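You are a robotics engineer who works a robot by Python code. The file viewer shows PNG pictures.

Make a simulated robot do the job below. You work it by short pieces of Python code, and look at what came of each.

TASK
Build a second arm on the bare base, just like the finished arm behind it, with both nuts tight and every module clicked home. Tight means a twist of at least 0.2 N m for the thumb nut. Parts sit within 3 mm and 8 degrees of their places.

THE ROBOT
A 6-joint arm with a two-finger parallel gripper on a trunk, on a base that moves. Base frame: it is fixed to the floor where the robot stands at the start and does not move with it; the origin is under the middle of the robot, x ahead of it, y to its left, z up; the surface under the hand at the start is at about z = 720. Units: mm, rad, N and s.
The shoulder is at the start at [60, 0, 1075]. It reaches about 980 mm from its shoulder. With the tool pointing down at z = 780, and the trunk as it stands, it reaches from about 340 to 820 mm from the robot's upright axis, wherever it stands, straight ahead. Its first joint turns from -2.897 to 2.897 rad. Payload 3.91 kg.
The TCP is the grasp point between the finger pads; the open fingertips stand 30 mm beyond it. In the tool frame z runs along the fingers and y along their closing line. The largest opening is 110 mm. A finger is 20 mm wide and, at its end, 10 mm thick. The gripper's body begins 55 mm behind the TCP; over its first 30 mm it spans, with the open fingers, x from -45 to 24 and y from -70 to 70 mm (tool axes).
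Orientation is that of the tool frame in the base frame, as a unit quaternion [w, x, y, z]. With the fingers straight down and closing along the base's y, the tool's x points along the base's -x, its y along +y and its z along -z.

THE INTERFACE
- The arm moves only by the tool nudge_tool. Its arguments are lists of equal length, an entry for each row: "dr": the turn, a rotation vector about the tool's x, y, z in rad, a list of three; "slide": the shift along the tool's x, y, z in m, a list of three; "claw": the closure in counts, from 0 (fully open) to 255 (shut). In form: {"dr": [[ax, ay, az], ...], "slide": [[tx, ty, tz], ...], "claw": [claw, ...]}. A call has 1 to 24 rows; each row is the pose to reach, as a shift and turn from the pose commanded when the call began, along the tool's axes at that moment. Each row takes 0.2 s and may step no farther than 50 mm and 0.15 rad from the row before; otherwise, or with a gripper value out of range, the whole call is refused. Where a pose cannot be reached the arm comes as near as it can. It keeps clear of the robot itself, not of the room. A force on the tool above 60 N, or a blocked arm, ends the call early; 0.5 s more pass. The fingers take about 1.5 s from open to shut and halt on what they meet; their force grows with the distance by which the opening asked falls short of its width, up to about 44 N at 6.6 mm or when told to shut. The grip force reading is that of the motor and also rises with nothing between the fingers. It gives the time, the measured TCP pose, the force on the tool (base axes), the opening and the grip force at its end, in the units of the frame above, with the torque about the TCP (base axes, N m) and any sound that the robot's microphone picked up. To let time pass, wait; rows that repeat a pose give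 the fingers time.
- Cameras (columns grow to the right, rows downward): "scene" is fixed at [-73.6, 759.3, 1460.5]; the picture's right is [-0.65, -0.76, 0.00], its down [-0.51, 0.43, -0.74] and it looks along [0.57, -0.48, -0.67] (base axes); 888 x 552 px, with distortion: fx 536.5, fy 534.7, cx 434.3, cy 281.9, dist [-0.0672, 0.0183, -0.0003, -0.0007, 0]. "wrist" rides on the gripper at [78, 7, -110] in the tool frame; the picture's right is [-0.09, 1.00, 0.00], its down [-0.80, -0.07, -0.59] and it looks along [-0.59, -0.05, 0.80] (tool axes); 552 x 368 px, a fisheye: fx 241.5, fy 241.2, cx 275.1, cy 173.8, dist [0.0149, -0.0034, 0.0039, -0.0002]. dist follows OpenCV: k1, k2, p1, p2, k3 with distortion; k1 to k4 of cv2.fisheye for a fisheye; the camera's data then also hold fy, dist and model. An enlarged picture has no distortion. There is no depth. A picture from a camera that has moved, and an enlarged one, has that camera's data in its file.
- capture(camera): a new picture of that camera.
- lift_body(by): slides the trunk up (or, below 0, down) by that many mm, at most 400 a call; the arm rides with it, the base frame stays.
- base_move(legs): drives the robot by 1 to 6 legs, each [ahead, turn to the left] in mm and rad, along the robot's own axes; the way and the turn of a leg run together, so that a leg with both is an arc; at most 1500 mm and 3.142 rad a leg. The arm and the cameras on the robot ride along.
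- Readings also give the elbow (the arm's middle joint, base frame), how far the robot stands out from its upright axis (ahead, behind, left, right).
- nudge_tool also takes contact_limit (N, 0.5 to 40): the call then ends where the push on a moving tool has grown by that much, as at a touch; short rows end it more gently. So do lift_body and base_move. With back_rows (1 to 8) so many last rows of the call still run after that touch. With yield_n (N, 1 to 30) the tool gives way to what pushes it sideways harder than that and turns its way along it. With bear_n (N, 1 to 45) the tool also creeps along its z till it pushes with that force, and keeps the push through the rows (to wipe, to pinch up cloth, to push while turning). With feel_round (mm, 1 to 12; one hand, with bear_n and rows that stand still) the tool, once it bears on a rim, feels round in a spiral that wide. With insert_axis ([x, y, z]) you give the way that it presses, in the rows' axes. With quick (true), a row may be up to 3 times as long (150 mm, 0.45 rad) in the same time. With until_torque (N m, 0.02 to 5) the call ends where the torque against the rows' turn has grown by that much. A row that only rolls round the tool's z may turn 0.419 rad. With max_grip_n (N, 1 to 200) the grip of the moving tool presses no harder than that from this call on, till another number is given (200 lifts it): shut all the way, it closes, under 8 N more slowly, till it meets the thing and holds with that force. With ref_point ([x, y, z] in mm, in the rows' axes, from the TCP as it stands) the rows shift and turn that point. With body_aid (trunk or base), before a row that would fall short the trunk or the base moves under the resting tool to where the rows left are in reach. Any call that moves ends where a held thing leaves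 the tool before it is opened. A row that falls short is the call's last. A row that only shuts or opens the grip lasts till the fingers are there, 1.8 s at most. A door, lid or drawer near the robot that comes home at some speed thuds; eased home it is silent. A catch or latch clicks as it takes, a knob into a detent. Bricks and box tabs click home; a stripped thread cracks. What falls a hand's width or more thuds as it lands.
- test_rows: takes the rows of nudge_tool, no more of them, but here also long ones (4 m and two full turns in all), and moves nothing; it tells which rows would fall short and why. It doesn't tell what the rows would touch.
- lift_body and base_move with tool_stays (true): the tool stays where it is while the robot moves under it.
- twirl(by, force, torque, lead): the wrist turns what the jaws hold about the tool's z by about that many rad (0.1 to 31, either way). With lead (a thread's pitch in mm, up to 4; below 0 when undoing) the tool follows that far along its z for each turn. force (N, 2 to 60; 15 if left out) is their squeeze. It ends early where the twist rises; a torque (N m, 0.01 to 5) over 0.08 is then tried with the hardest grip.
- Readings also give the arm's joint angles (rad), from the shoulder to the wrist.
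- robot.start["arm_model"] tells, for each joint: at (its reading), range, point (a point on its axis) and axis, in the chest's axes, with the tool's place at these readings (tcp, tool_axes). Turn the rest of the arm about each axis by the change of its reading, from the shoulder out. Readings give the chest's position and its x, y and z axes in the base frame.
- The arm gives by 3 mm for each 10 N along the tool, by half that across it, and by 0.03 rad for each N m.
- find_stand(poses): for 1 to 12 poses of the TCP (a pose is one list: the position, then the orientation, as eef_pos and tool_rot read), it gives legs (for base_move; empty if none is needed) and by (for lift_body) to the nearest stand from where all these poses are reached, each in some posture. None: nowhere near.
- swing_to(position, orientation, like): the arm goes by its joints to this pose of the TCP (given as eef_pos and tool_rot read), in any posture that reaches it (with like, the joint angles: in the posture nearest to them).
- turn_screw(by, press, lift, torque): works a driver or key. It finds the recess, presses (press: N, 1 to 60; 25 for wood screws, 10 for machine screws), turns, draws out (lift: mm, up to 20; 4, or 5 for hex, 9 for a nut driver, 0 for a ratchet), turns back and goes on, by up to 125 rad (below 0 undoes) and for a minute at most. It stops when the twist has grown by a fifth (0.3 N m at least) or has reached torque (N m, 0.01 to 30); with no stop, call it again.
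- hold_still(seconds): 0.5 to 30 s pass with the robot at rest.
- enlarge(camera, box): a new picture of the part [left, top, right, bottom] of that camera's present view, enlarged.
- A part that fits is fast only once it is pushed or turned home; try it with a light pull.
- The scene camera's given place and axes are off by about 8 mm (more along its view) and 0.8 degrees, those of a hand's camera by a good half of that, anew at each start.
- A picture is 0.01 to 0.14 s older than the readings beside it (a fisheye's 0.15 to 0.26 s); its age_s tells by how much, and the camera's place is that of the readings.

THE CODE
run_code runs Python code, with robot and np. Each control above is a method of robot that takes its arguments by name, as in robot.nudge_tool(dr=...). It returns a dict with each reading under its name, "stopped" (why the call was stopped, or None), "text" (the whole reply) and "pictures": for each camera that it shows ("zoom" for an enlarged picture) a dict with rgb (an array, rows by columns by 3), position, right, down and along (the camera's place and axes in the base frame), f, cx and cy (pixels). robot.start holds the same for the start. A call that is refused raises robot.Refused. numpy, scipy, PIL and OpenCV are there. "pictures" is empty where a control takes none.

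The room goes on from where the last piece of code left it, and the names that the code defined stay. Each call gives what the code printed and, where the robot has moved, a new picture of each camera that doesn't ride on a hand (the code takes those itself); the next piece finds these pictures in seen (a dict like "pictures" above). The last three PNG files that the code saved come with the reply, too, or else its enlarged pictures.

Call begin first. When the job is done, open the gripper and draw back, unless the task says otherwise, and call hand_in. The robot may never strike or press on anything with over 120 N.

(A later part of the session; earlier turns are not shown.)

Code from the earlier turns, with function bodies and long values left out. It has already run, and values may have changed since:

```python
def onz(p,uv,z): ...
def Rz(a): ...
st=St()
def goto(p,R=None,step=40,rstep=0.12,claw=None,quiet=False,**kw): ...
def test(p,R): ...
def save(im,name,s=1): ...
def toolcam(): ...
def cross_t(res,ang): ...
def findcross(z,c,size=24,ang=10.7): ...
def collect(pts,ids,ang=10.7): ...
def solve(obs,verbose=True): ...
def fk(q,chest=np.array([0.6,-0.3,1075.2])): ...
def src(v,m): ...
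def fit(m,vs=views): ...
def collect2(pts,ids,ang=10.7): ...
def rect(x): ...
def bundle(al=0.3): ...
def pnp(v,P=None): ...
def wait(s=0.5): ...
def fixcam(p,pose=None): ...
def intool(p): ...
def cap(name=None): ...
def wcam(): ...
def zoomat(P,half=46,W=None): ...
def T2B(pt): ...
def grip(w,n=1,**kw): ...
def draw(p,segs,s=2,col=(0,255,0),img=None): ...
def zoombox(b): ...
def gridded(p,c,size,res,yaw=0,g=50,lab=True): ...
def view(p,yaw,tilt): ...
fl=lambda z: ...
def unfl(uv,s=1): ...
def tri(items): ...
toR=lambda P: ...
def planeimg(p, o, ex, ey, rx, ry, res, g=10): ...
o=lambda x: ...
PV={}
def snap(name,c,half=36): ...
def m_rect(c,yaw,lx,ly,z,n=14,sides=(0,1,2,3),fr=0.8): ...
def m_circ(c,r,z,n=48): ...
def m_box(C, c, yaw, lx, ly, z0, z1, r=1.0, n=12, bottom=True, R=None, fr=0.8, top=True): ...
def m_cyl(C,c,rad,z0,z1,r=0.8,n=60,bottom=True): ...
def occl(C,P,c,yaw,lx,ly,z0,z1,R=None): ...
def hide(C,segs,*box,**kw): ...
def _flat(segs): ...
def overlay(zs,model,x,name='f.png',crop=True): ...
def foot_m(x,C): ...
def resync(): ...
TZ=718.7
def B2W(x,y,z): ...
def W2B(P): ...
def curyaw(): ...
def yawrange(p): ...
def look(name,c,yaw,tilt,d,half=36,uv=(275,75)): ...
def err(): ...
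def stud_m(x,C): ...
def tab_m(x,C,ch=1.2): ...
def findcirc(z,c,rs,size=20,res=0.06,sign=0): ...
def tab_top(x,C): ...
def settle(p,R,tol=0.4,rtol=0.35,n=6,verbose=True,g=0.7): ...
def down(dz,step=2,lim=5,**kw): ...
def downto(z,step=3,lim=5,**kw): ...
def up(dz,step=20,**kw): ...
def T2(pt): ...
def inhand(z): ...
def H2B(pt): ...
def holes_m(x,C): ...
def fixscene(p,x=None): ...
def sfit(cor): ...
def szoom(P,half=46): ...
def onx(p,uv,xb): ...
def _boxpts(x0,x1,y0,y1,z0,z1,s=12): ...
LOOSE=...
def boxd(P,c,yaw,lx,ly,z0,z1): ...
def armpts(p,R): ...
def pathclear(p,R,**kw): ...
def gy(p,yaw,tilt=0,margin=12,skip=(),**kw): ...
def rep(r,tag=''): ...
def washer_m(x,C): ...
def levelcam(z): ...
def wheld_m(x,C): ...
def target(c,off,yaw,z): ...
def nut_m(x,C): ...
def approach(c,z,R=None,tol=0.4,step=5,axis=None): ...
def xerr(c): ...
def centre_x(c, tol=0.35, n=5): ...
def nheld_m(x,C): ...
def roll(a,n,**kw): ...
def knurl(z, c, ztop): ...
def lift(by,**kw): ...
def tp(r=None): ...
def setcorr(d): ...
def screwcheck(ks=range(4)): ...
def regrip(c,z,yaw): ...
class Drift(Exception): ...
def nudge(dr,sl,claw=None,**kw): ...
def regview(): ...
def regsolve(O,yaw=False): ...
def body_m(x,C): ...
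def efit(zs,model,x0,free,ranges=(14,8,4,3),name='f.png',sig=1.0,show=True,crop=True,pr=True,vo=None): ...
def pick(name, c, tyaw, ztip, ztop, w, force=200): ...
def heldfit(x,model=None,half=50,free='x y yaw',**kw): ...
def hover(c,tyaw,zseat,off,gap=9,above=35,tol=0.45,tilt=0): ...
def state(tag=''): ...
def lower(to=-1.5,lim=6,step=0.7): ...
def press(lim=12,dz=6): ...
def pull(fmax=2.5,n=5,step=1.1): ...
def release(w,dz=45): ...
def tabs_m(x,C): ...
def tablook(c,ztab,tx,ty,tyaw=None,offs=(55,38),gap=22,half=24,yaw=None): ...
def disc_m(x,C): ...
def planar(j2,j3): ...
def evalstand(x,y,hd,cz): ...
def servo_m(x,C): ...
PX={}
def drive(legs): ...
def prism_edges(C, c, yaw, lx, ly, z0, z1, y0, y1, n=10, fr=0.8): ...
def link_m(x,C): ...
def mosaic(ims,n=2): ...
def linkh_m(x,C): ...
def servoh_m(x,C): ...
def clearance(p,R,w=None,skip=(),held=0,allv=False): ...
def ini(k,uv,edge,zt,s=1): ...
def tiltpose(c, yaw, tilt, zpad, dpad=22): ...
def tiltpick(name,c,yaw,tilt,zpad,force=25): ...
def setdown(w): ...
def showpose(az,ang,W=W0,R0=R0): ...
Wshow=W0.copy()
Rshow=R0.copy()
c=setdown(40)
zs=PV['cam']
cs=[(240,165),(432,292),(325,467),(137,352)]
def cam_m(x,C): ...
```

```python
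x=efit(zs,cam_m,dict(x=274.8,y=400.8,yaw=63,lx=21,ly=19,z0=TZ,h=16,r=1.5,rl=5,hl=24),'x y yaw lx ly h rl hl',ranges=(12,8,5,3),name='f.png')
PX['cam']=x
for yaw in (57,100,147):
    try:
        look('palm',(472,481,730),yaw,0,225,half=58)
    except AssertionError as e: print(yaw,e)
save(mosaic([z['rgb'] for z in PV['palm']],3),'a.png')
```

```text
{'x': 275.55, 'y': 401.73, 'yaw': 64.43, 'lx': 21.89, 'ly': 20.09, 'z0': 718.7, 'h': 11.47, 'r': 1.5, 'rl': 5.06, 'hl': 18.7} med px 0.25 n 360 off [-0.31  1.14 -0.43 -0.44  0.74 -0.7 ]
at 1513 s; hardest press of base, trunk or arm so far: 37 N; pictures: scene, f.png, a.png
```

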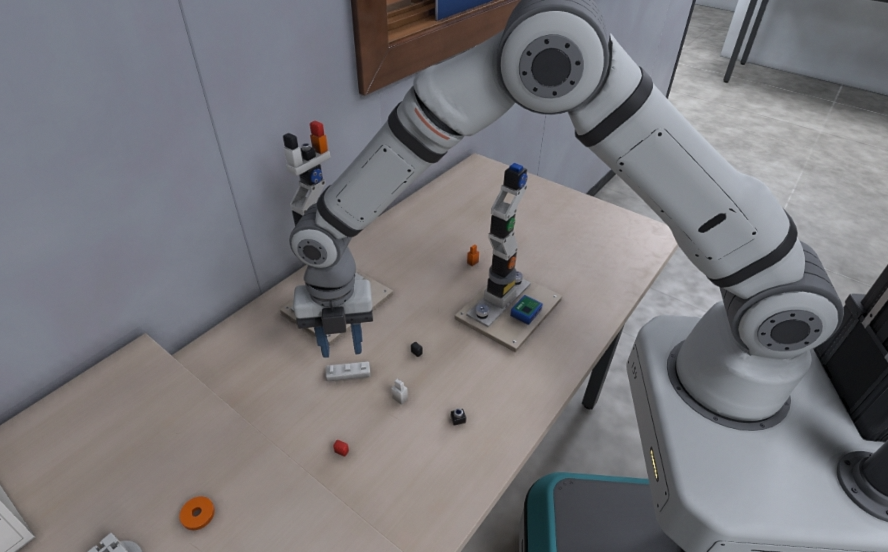

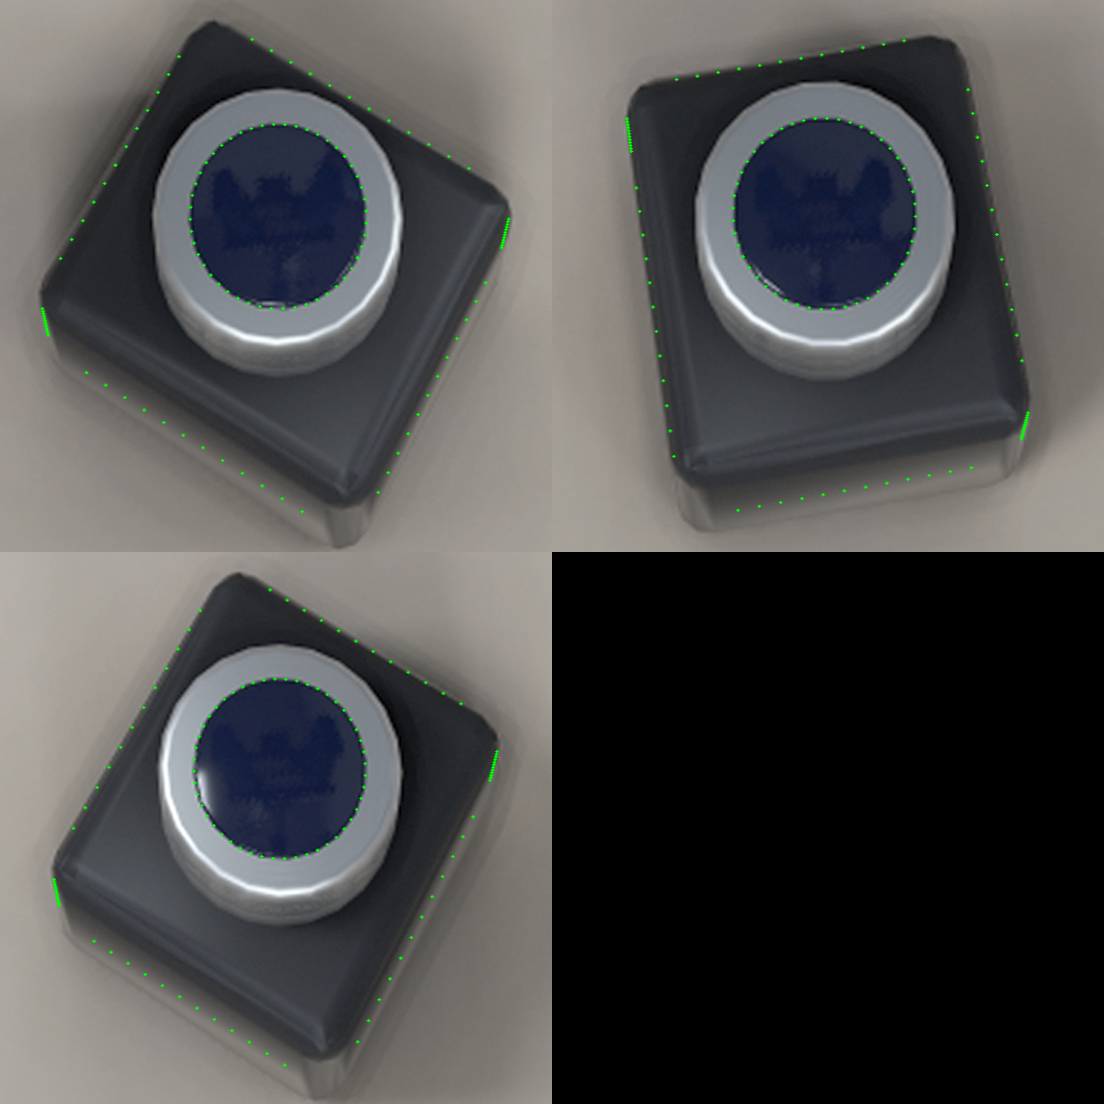

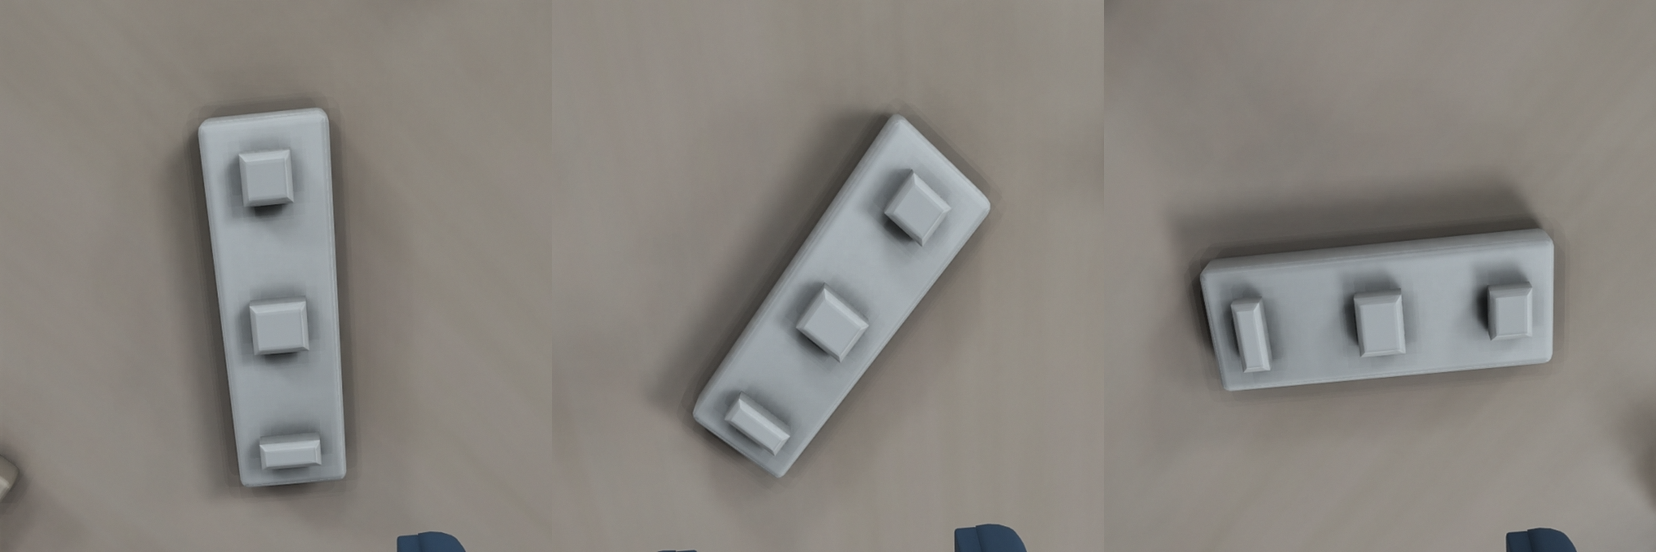

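```python
x=efit(PV['cam'],cam_m,dict(x=274.8,y=400.8,yaw=64,lx=21.5,ly=19.5,z0=TZ,h=16,r=1.5,rl=5,hl=24,bot=0),'x y yaw lx ly h rl hl',ranges=(8,5,3),name='f.png',vo=False)
PX['cam']=x
def palm_m(x,C):
    # x axis: across the palm; +y: the end with the narrow tab
    c=np.array([x['x'],x['y']]); z1=x['z0']+x['h']; ey=Rz(np.radians(x['yaw']))[:2,1]
    b=m_box(C,c,x['yaw'],x['lx'],x['ly'],x['z0'],z1,x.get('r',1.5),bottom=x.get('bot',1)>0,n=20); T=[]
    for d,tx,ty in((x['d1'],x['t1x'],x['t1y']),(0,x['t2x'],x['t2y']),(-x['d3'],x['t3x'],x['t3y'])):
        b=hide(C,b,c+ey*d,x['yaw'],tx+1,ty+1,z1,z1+7.5)
        T+=m_box(C,c+ey*d,x['yaw'],tx,ty,z1,z1+x['th']-1.2,0.0,bottom=False)
    b=b+T
    if 'w' in x:
        for sg in(-1,1): b=hide(C,b,(0,sg*(x['w']/2+7)),0,23,16,-31,60)
    return b
x=efit(PV['palm'],palm_m,dict(x=472,y=481,yaw=-36,lx=26,ly=75,z0=TZ,h=14,r=1.5,d1=27.5,d3=27.5,t1x=14,t1y=6,t2x=12,t2y=10,t3x=10,t3y=9,th=7),'x y yaw',ranges=(24,16,8),name='g.png',show=False)
x=efit(PV['palm'],palm_m,x,'x y yaw lx ly h d1 d3 t1x t1y t2x t2y t3x t3y',ranges=(6,4,3),name='g.png')
PX['palm']=x
```

```text
{'x': 274.87, 'y': 400.61, 'yaw': 64.43, 'lx': 21.14, 'ly': 19.5, 'z0': 718.7, 'h': 19.08, 'r': 1.5, 'rl': 4.87, 'hl': 26.01, 'bot': 0.0} med px 0.36 n 267 off []
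{'x': 472.14, 'y': 481.83, 'yaw': -33.07, 'lx': 26.0, 'ly': 75.0, 'z0': 718.7, 'h': 14.0, 'r': 1.5, 'd1': 27.5, 'd3': 27.5, 't1x': 14.0, 't1y': 6.0, 't2x': 12.0, 't2y': 10.0, 't3x': 10.0, 't3y': 9.0, 'th': 7.0} med px 0.73 n 816 off [-0.34 -0.22  0.54  0.16 -0.2   0.06]
{'x': 472.24, 'y': 482.05, 'yaw': -33.13, 'lx': 25.78, 'ly': 75.89, 'z0': 718.7, 'h': 14.16, 'r': 1.5, 'd1': 28.01, 'd3': 27.95, 't1x': 13.92, 't1y': 4.77, 't2x': 11.87, 't2y': 9.93, 't3x': 9.52, 't3y': 8.86, 'th': 7.0} med px 0.24 n 816 off [-0.42 -0.2   0.47  0.07 -0.05  0.13]
at 1513 s; hardest press of base, trunk or arm so far: 37 N; pictures: f.png, g.png
```

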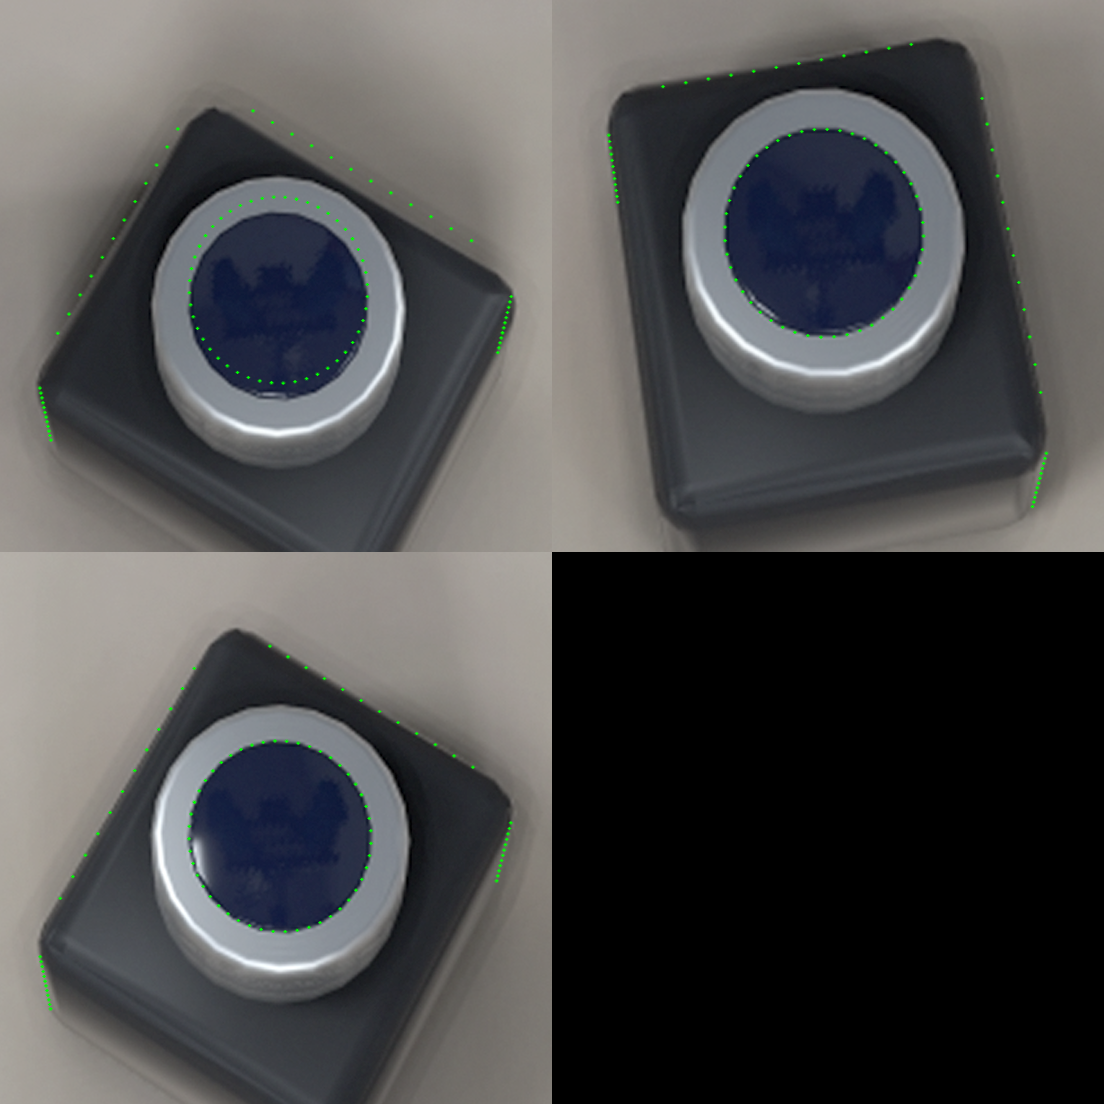

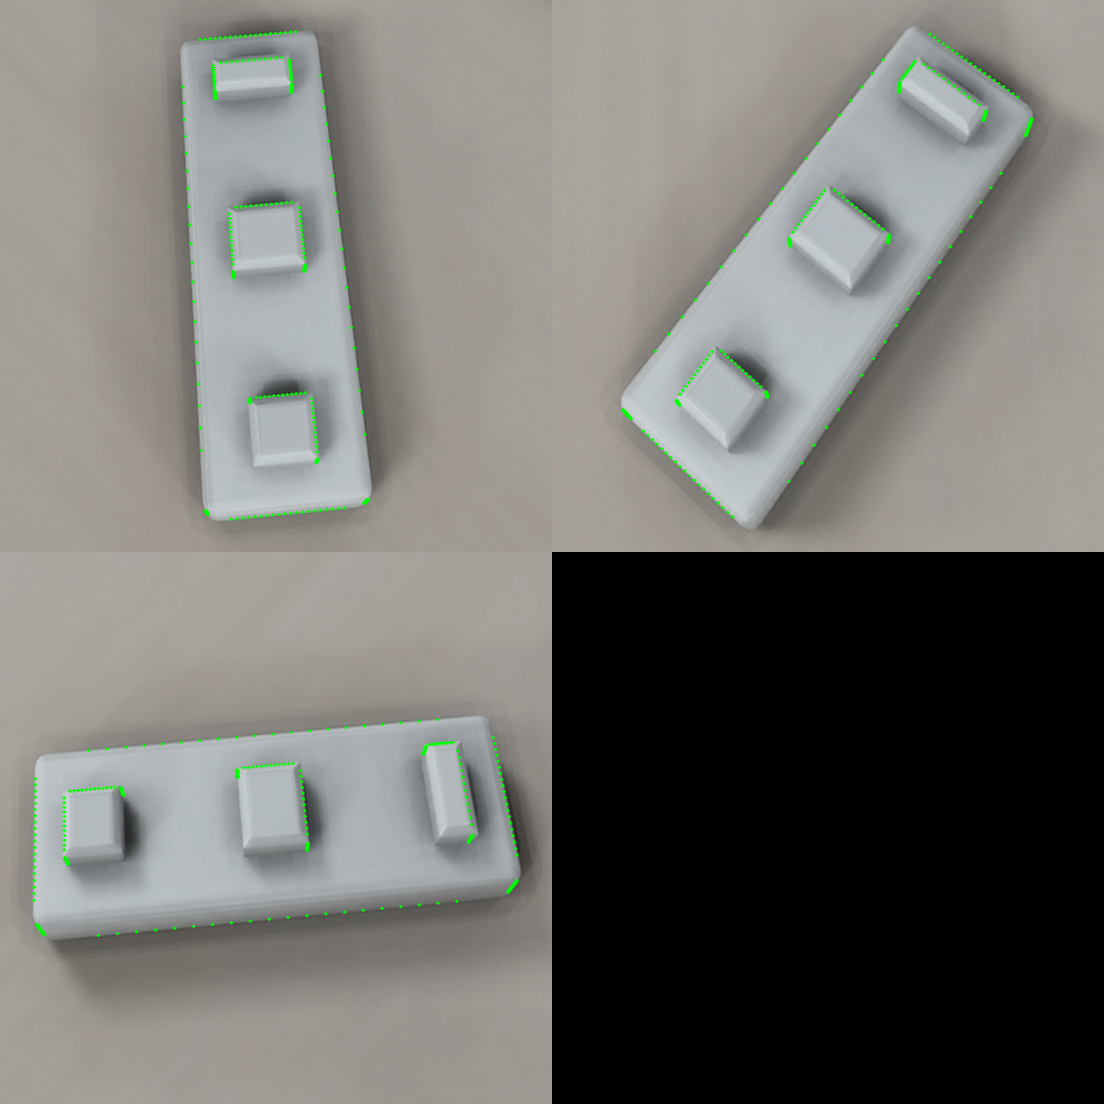

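```python
c=(PX['orangef']['x'],PX['orangef']['y'])
for tilt in (15,20,25,30):
    p,R=tiltpose(c,-87,tilt,TZ+18)
    print(tilt,p.round(1),R[:,2].round(2),clearance(p,R,w=40,skip=['orangef','table'],allv=True),clearance(p,R,w=40,allv=True), yawrange(p))
    for d in (40,80,150,250):
        q=p-d*R[:,2]; print('   back',d,clearance(q,R,w=40,skip=['orangef'],allv=True), clearance(p+[0,0,d],R,w=40,skip=['orangef'],allv=True))
```

```text
15 [549.8  96.2 758. ] [-0.01  0.26 -0.97] {'tower': 27, 'board': 34, 'refbase': 175, 'ref': 188} {'orangef': 6, 'table': 8, 'tower': 27, 'board': 34} (np.float64(-173.8812379463654), np.float64(162.1187620536346))
   back 40 {'board': 39, 'table': 46, 'tower': 47, 'refbase': 193} {'tower': 41, 'board': 41, 'table': 48, 'refbase': 183}
   back 80 {'board': 61, 'tower': 69, 'table': 85, 'ref': 207} {'tower': 55, 'board': 64, 'table': 88, 'ref': 188}
   back 150 {'tower': 83, 'board': 124, 'table': 153, 'frame': 219} {'tower': 55, 'board': 127, 'table': 158, 'ref': 188}
   back 250 {'tower': 110, 'frame': 220, 'board': 221, 'wall': 243} {'tower': 66, 'ref': 192, 'frame': 211, 'board': 224}
20 [549.9  94.4 757.4] [-0.02  0.34 -0.94] {'board': 33, 'tower': 39, 'refbase': 182, 'ref': 200} {'orangef': 6, 'table': 7, 'board': 33, 'tower': 39} (np.float64(-174.06742437128162), np.float64(161.93257562871838))
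   back 40 {'board': 39, 'table': 45, 'tower': 60, 'refbase': 196} {'board': 41, 'table': 47, 'tower': 51, 'refbase': 183}
   back 80 {'board': 60, 'tower': 80, 'table': 82, 'refbase': 215} {'tower': 59, 'board': 64, 'table': 87, 'refbase': 190}
   back 150 {'tower': 100, 'board': 122, 'table': 148, 'frame': 223} {'tower': 59, 'board': 126, 'table': 157, 'ref': 200}
   back 250 {'tower': 133, 'board': 219, 'frame': 224, 'table': 242} {'tower': 69, 'ref': 205, 'frame': 212, 'board': 223}
25 [550.   92.6 756.6] [-0.02  0.42 -0.91] {'board': 33, 'tower': 49, 'refbase': 182, 'ref': 212} {'orangef': 6, 'table': 7, 'board': 33, 'tower': 49} (np.float64(-174.24760196133042), np.float64(161.75239803866958))
   back 40 {'board': 38, 'table': 43, 'tower': 72, 'refbase': 199} {'board': 41, 'table': 47, 'tower': 61, 'refbase': 183}
   back 80 {'board': 59, 'table': 79, 'tower': 86, 'refbase': 221} {'board': 63, 'tower': 64, 'table': 87, 'refbase': 190}
   back 150 {'tower': 111, 'board': 121, 'table': 142, 'frame': 226} {'tower': 64, 'board': 126, 'table': 157, 'ref': 212}
   back 250 {'tower': 150, 'board': 218, 'frame': 228, 'table': 233} {'tower': 73, 'frame': 213, 'ref': 218, 'board': 223}
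30 [550.1  90.9 755.8] [-0.03  0.5  -0.87] {'board': 33, 'tower': 60, 'refbase': 182, 'ref': 225} {'orangef': 6, 'table': 6, 'board': 33, 'tower': 60} (np.float64(-174.42041592469917), np.float64(161.57958407530083))
   back 40 {'board': 38, 'table': 41, 'tower': 78, 'refbase': 202} {'board': 41, 'table': 46, 'tower': 69, 'refbase': 183}
   back 80 {'board': 58, 'table': 75, 'tower': 90, 'refbase': 226} {'board': 63, 'tower': 69, 'table': 86, 'refbase': 190}
   back 150 {'board': 120, 'tower': 124, 'table': 136, 'frame': 230} {'tower': 69, 'board': 125, 'table': 156, 'frame': 218}
   back 250 {'tower': 167, 'board': 217, 'table': 223, 'frame': 232} {'tower': 77, 'frame': 214, 'board': 222, 'ref': 231}
at 1513 s; hardest press of base, trunk or arm so far: 37 N; pictures: none, as the robot has not moved
```

```python
gy((440,420,950),90,0,quiet=True)
gy((450,330,1115),30,0,quiet=True)
gy((540,0,1115),-40,0,quiet=True)
gy((548,20,1000),-87,22,quiet=True,margin=30)
p,R=tiltpose(c,-87,22,TZ+18)
gy(p+[0,-15,120],-87,22,quiet=True,margin=30); wait(0.6)
za=zoomat((c[0],c[1],TZ+22),36)
gy(p+[0,0,62],-87,22,quiet=True,margin=15,step=15); wait(0.6)
zb=zoomat((c[0],c[1],TZ+22),46)
x=efit([za,zb],body_m,PX['orangef'],'x y yaw',ranges=(20,12,6,3),name='f.png',crop=False)
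print(st.last['joint angles'])
```

```text
{'x': 548.88, 'y': 101.15, 'yaw': 93.81, 'lx': 21.93, 'ly': 16.35, 'z0': 718.7, 'h': 30.66, 'r': 1.5, 'tx': 13.93, 'ty': 6.53, 'th': 16.93} med px 0.42 n 240 off [-0.08  0.06  0.09 -0.06]
[0.99, 0.843, 0.0, 1.655, 0.503, 0.831, 0.906]
at 1528 s; hardest press of base, trunk or arm so far: 37 N; pictures: scene, f.png
```

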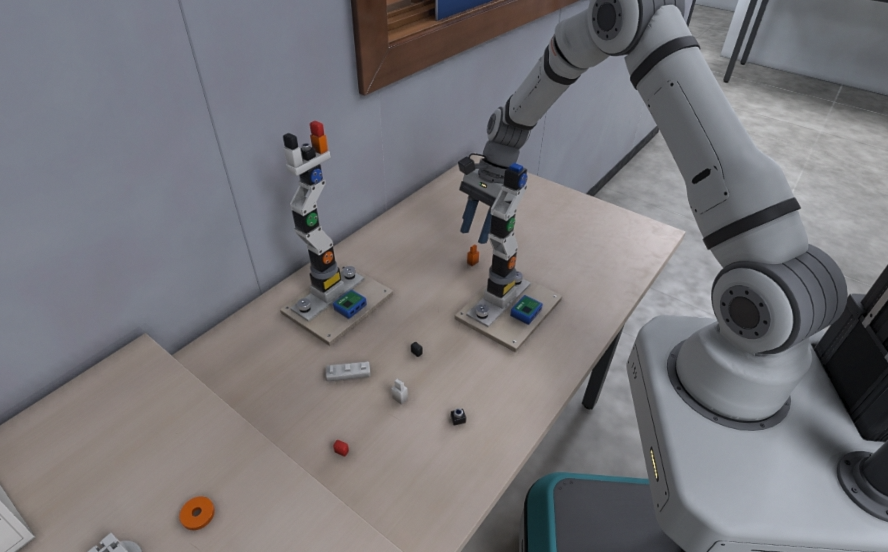

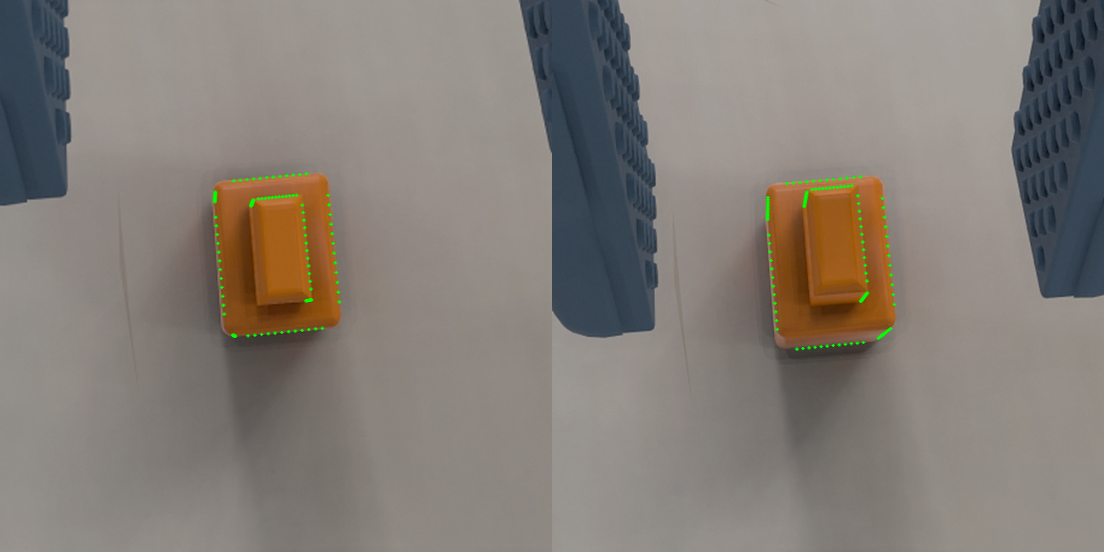

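```python
PX['orangef']=x; c=(x['x'],x['y'])
tiltpick('orangef',c,-86.5,22,TZ+18,force=28)
z=zoomat(tp()[0]+20*tp()[1][:,2],55); save(z['rgb'],'a.png')
```

```text
err [-0.46 -1.23 -0.84]
grip t1536 p [548.56  91.52 755.28] yaw -86.68 z [-1.31 21.61] F [-0.4, 0.2, 0.5] T [-0.03, 0.01, 0.0] w 16.2 g 23.6 stop  mean force: [0.12, -0.04, 0.05]
 t1536 p [548.56  91.52 755.28] yaw -86.68 z [-1.31 21.61] F [0.4, 0.2, 1.1] T [0.0, 0.02, 0.01] w 15.9 g 23.9 stop  mean force: [-0.37, -0.17, 0.73]
lifted t1540 p [549.66  91.32 805.24] yaw -86.66 z [-1.21 21.59] F [-0.3, 0.3, -0.2] T [-0.03, 0.0, 0.0] w 15.9 g 23.5 stop  mean force: [-0.06, 0.24, 0.16]
at 1540 s; hardest press of base, trunk or arm so far: 37 N; pictures: scene, a.png
```

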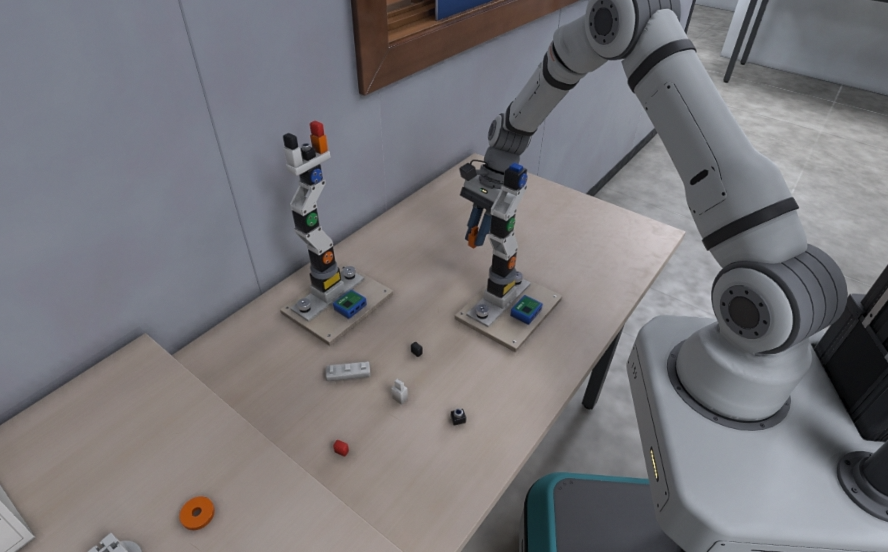

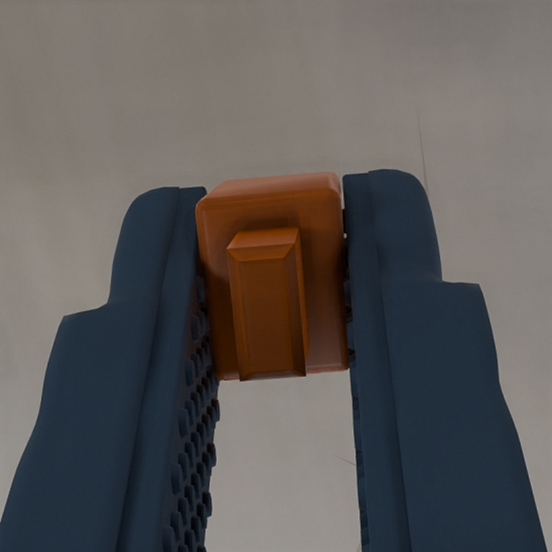

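```python
st.held=40
gy((550,40,900),-86.5,22,quiet=True,margin=25,step=25)
gy((545,0,1120),-60,22,quiet=True,margin=25)
gy((450,330,1120),10.3,22,quiet=True,margin=25)
p,R=tiltpose((352,345),10.3,22,TZ+18)
gy(p+[0,0,150],10.3,22,quiet=True,margin=25)
gy(p+[0,0,40],10.3,22,quiet=True,margin=20,step=25); wait(0.5); print(st.last['joint angles'],st.last['width'],clearance(p,R,allv=True,w=40))
z=zoomat(tp()[0]+20*tp()[1][:,2],55); save(z['rgb'],'a.png')
```

```text
[0.319, 0.754, 0.0, 1.962, 0.141, 0.81, 0.14] 15.9 {'table': 7, 'whitef': 40, 'blacktip': 51, 'cam': 53}
at 1552 s; hardest press of base, trunk or arm so far: 37 N; pictures: scene, a.png
```

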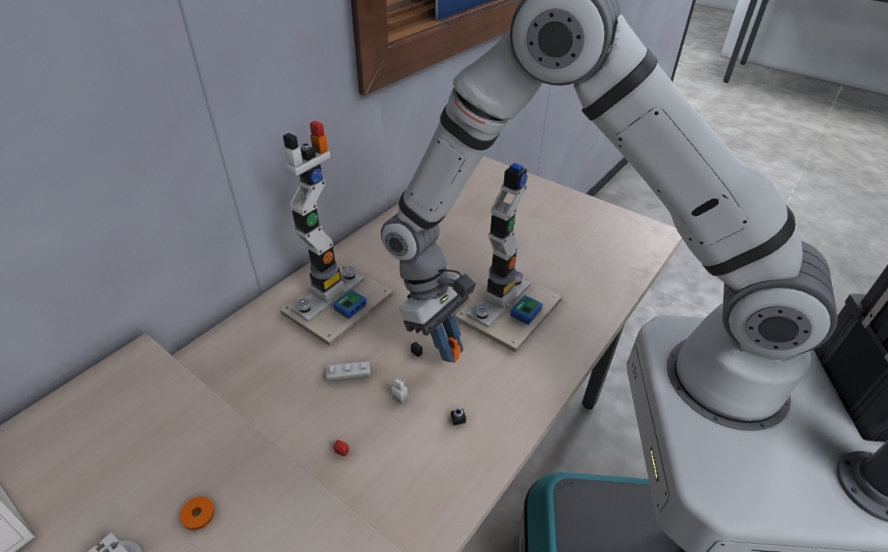

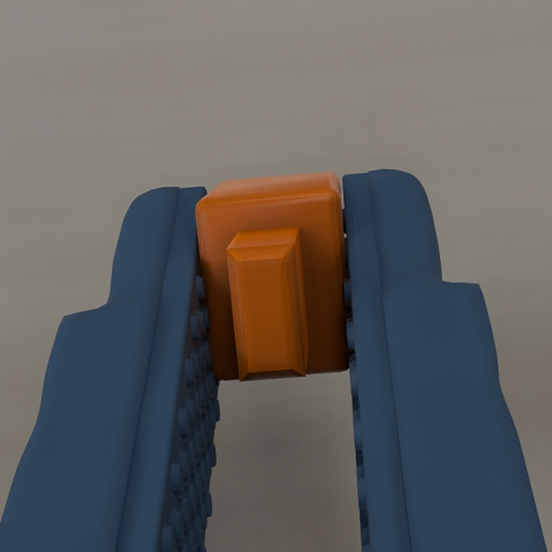

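```python
cc=setdown(38); print(cc)
LOOSE['orangef']=(cc[0],cc[1],14,767); PX['orangef'].update(x=cc[0],y=cc[1],yaw=10.3)
up(25,quiet=True)
x=PX['palm']
gy((x['x'],x['y'],840),x['yaw']+90,0,quiet=True)
pick('palm',(x['x'],x['y']),x['yaw']+90,TZ+3,TZ+21,44,force=40)
st.hx=39
xh=heldfit(x,palm_m,half=85,free='x y yaw z0',yaw=-90)
```

```text
goto t1557 p [360.59 345.76 755.28] yaw 9.91 z [-21.69  -3.57] F [-0.3, -0.6, 1.1] T [-0.03, 0.0, 0.0] w 15.9 g 23.2 stop stopped in row 14: the force on the tool changed by as much as was asked; the commanded po 
down t1558 p [360.59 345.76 755.28] yaw 9.91 z [-21.69  -3.57] F [0.9, 0.0, 1.1] T [-0.02, -0.01, 0.02] w 15.9 g 23.4 stop  mean force: [-0.15, 0.61, 0.64]
[352.26 344.39 734.97]
clear at grip (np.float64(39.671829573741945), 'refbase')
centred 2 [0.01 0.61]
grip t1575 p [472.65 481.56 752.39] yaw 57.28 z [0.3 0.1] F [-0.8, 0.1, 0.3] T [-0.01, 0.03, -0.03] w 25.3 g 43.7 stop  mean force: [0.06, -0.34, 0.18]
 t1575 p [472.65 481.56 752.39] yaw 57.28 z [0.3 0.1] F [0.2, -0.4, 0.7] T [-0.01, -0.01, -0.01] w 25.2 g 44.4 stop  mean force: [-0.2, -0.53, 0.78]
lifted t1579 p [471.53 482.17 805.12] yaw 57.16 z [0.26 0.05] F [0.4, 0.0, 0.9] T [0.01, -0.03, -0.04] w 25.2 g 43.9 stop  mean force: [-0.35, 0.19, -0.17]
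{'x': 0.42, 'y': -0.09, 'yaw': -90.31, 'lx': 25.78, 'ly': 75.89, 'z0': -32.79, 'h': 14.16, 'r': 1.5, 'd1': 28.01, 'd3': 27.95, 't1x': 13.92, 't1y': 4.77, 't2x': 11.87, 't2y': 9.93, 't3x': 9.52, 't3y': 8.86, 'th': 7.0, 'w': 26.2} med px 0.25 n 225 off []
at 1579 s; hardest press of base, trunk or arm so far: 37 N; pictures: scene, f.png
```

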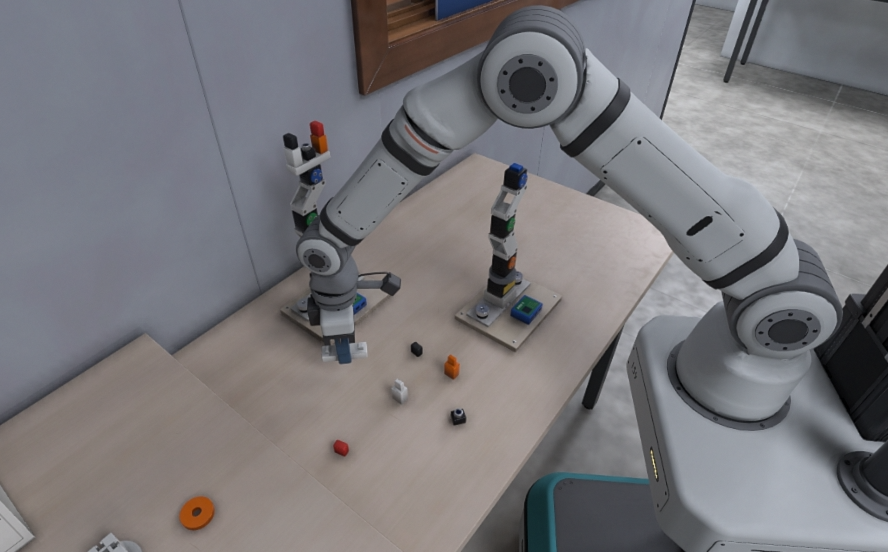

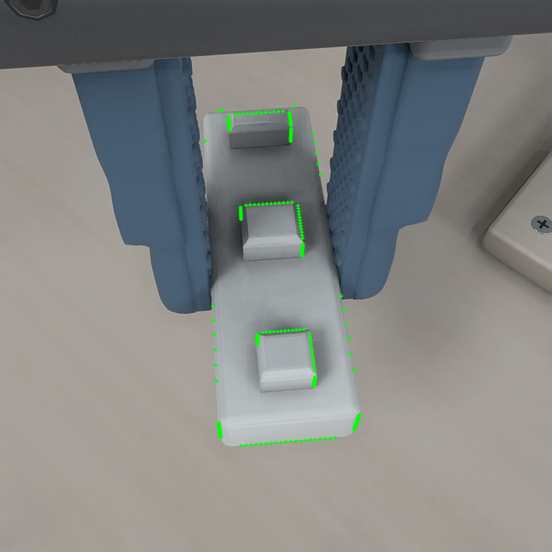

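```python
def showunder(depth,half=30,rx=20,ry=15,name='u2.png'):
    gy((st.p[0],st.p[1],max(st.p[2],900)),curyaw(),0,quiet=True)
    gy((400,380,950),30,0,quiet=True)
    for ang in (26,52,78,105):
        p,R=showpose(125,ang,Wshow,Rshow); assert 'every row' in test(p,R); assert pathclear(p,R,held=st.held)[0]>80
        r=goto(p,R,step=25,rstep=0.09,quiet=True); assert not r['stopped']
    wait(0.7); P,R=tp(); zz=szoom(P+depth*R[:,2],half=half)
    im=planeimg(zz,P+depth*R[:,2],R[:,0],R[:,1],(-rx,rx),(-ry,ry),rx/450,g=2 if rx<25 else 5); save(im,name)
    for ang in (78,52,26,0):
        p,R=showpose(125,ang,Wshow,Rshow); assert 'every row' in test(p,R)
        r=goto(p,R,step=25,rstep=0.09,quiet=True); assert not r['stopped']
    wait(0.6); return zz
zz=showunder(33,half=36,rx=46,ry=24)
xh=heldfit(PX['palm'],palm_m,half=85,free='x y yaw z0',yaw=-90)
```

```text
{'x': 0.5, 'y': -0.07, 'yaw': -90.26, 'lx': 25.78, 'ly': 75.89, 'z0': -33.16, 'h': 14.16, 'r': 1.5, 'd1': 28.01, 'd3': 27.95, 't1x': 13.92, 't1y': 4.77, 't2x': 11.87, 't2y': 9.93, 't3x': 9.52, 't3y': 8.86, 'th': 7.0, 'w': 26.2} med px 0.25 n 225 off []
at 1600 s; hardest press of base, trunk or arm so far: 37 N; pictures: scene, u2.png, f.png
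```

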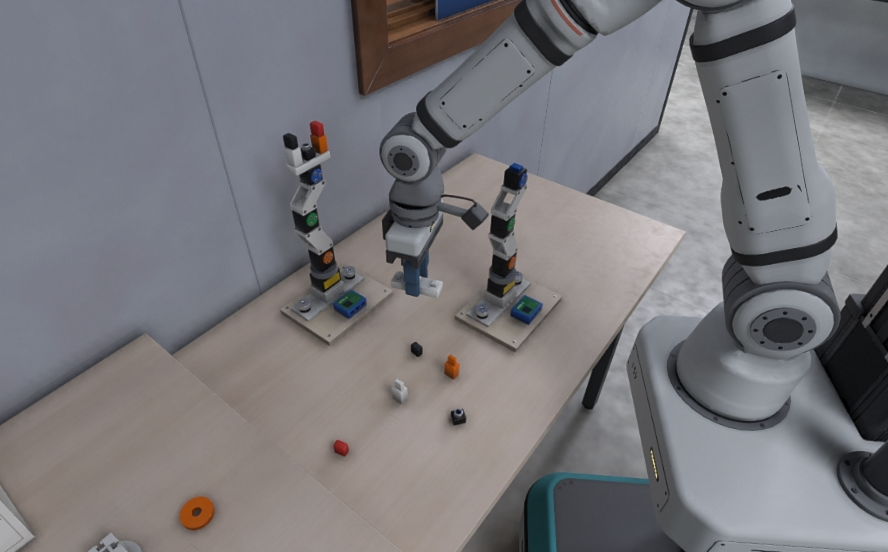

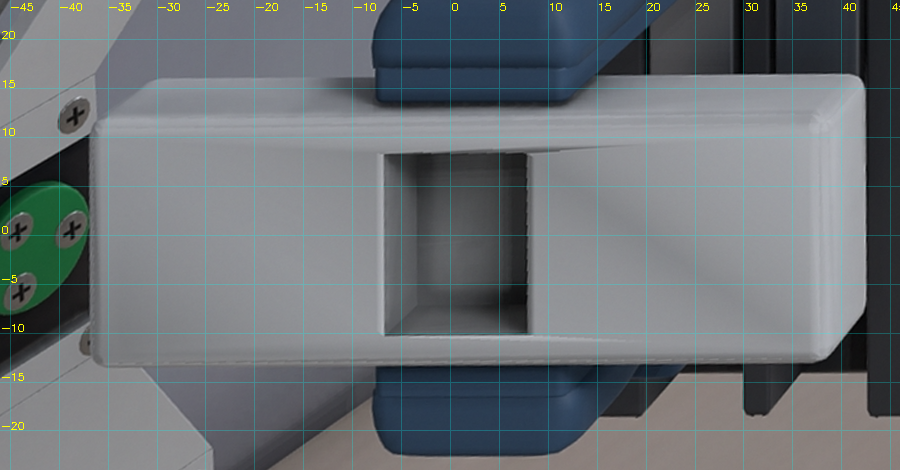

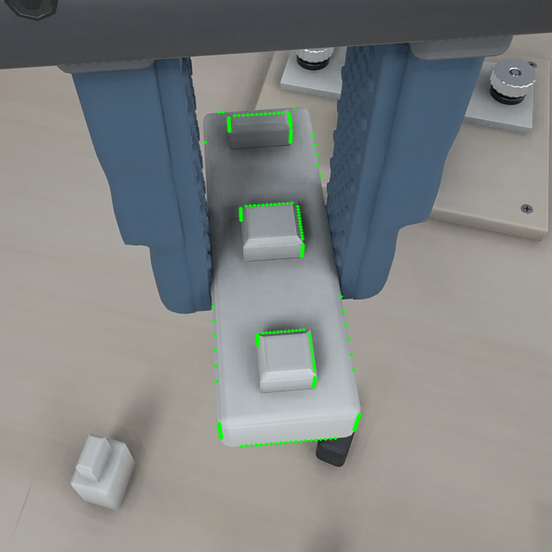

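```python
st.held=33.2
gy((410,330,1100),80,0,quiet=True)
c0=B2W(23.6,-7.3,0)
xt=tablook(c0,1031.2,17.9,14.05,tyaw=100.3,offs=(68,52),gap=20,half=28)
print(st.last['joint angles'])
```

```text
{'x': 422.74, 'y': 145.65, 'yaw': 10.41, 'tx': 17.9, 'ty': 14.05, 'z': 1031.2} med px 0.24 n 108 off [-0.62  0.14  0.63 -0.14]
tab in board [  24.18   -7.52 1031.2 ]
[0.644, 0.093, 0.0, 1.988, 0.0, 1.056, -1.649]
at 1606 s; hardest press of base, trunk or arm so far: 37 N; pictures: scene, t.png
```

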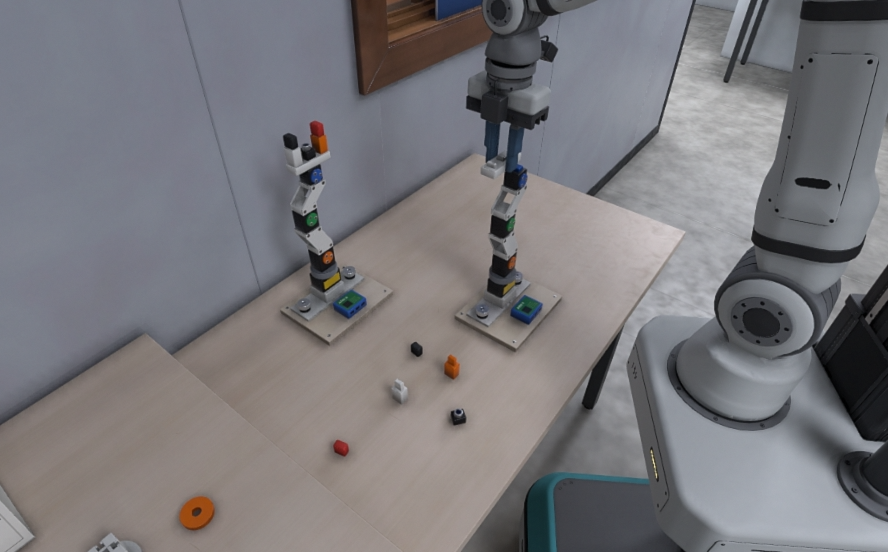

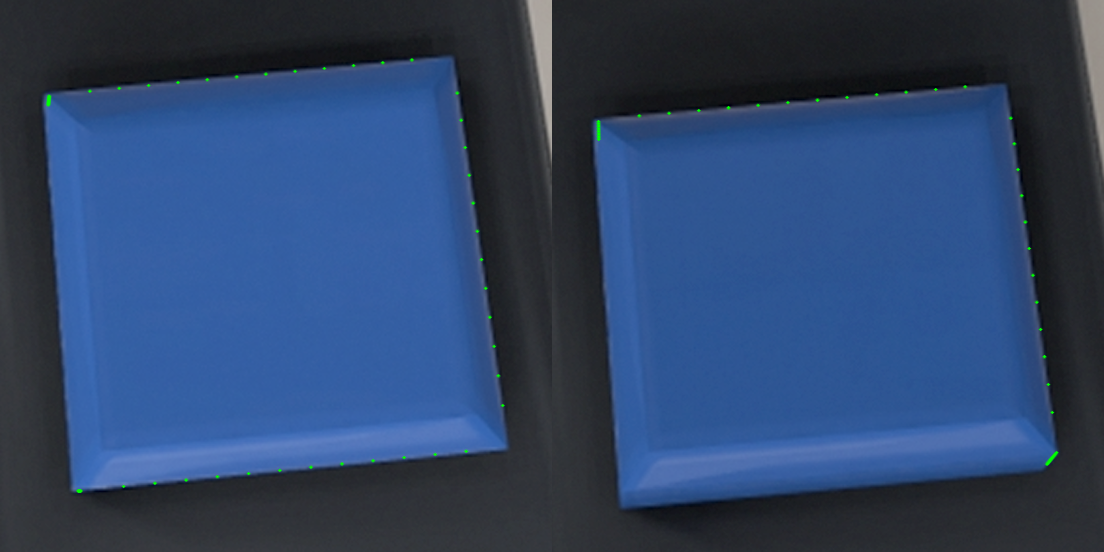

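```python
hover((xt['x']-0.15,xt['y']),100.6,1024,(xh['x'],xh['y']),gap=10,above=15)
e=lower(to=-1.5,lim=6)
```

```text
settled 3 [ 0.06 -0.03 -0.9 ] [-0.09  0.25  0.15]
goto t1616 p [ 422.01  145.36 1057.07] yaw 100.53 z [0.04 0.15] F [-0.2, -0.1, 2.7] T [0.05, 0.08, -0.01] w 25.2 g 44.0 stop  heard: snap
lower off(board axes) [-0.55  0.32 -0.27] dyaw -0.07 F [-0.52, -0.35, 2.8] w 25.2
at 1617 s; hardest press of base, trunk or arm so far: 37 N; pictures: scene
```

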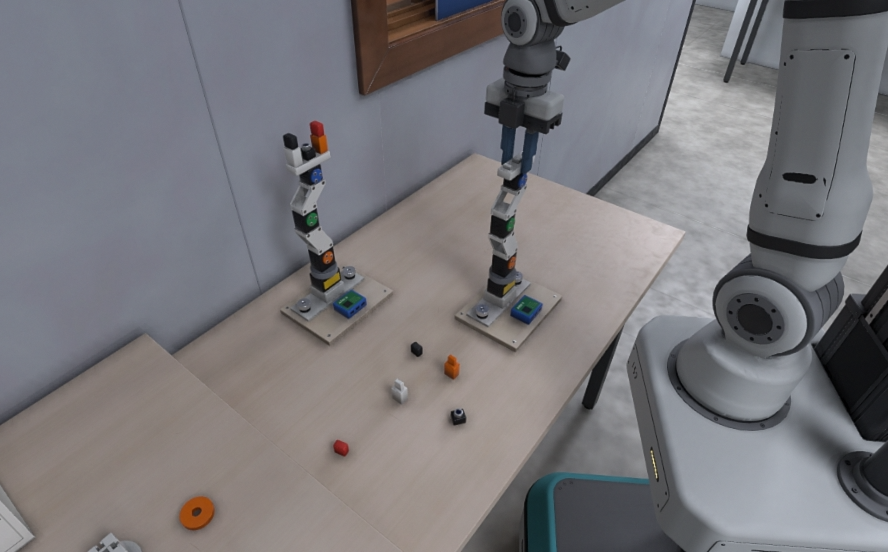

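```python
ok=pull(); print('held',ok)
if ok:
    goto([st.p[0],st.p[1],st.tg[2]],step=1,quiet=True); wait(0.5); state('relax')
    release(46,dz=30); st.tower=1046; st.hx=12
    zs=[]
    for o_ in (55,):
        gy(np.r_[np.array([xt['x'],xt['y']])+Rz(np.radians(100.3))[:2,0]*o_,1105],100.3,0,quiet=True); wait(0.6); zs.append(zoomat((xt['x'],xt['y'],1038),70))
    gy(np.r_[np.array([xt['x'],xt['y']])+Rz(np.radians(55))[:2,0]*55,1105],55,0,quiet=True); wait(0.6); zs.append(zoomat((xt['x'],xt['y'],1038),70))
    gy(np.r_[np.array([xt['x'],xt['y']])+Rz(np.radians(10.3))[:2,0]*45,1105],10.3,0,quiet=True); wait(0.6); zs.append(zoomat((xt['x'],xt['y'],1038),70))
    xp=efit(zs,palm_m,dict(PX['palm'],x=xt['x'],y=xt['y'],yaw=10.4,z0=1024),'x y yaw z0',ranges=(16,8,5,3),name='t.png')
```

```text
pull off(board axes) [0.16 0.87 0.51] dyaw -0.04 F [-0.5, -0.07, 0.8] w 25.2
pull off(board axes) [0.1  0.28 0.33] dyaw 0.05 F [-0.81, 0.37, 0.77] w 25.2
pull off(board axes) [0.47 0.04 0.17] dyaw -0.04 F [-0.73, -0.17, -5.27] w 25.2
held True
relax off(board axes) [ 0.35 -0.05  0.41] dyaw -0.04 F [-1.04, 0.04, -0.21] w 25.2
released t1622 p [ 422.22  146.04 1056.83] yaw 100.68 z [0.03 0.1 ] F [0.2, -0.3, -1.4] T [0.02, 0.0, 0.0] w 46.3 g 0.1 stop  mean force: [0.0, -0.24, -0.16]
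{'x': 422.58, 'y': 145.36, 'yaw': 10.38, 'lx': 25.78, 'ly': 75.89, 'z0': 1024.42, 'h': 14.16, 'r': 1.5, 'd1': 28.01, 'd3': 27.95, 't1x': 13.92, 't1y': 4.77, 't2x': 11.87, 't2y': 9.93, 't3x': 9.52, 't3y': 8.86, 'th': 7.0} med px 0.27 n 752 off [-0.08 -0.47 -0.22  0.5   0.3  -0.03]
at 1632 s; hardest press of base, trunk or arm so far: 37 N; pictures: scene, t.png
```

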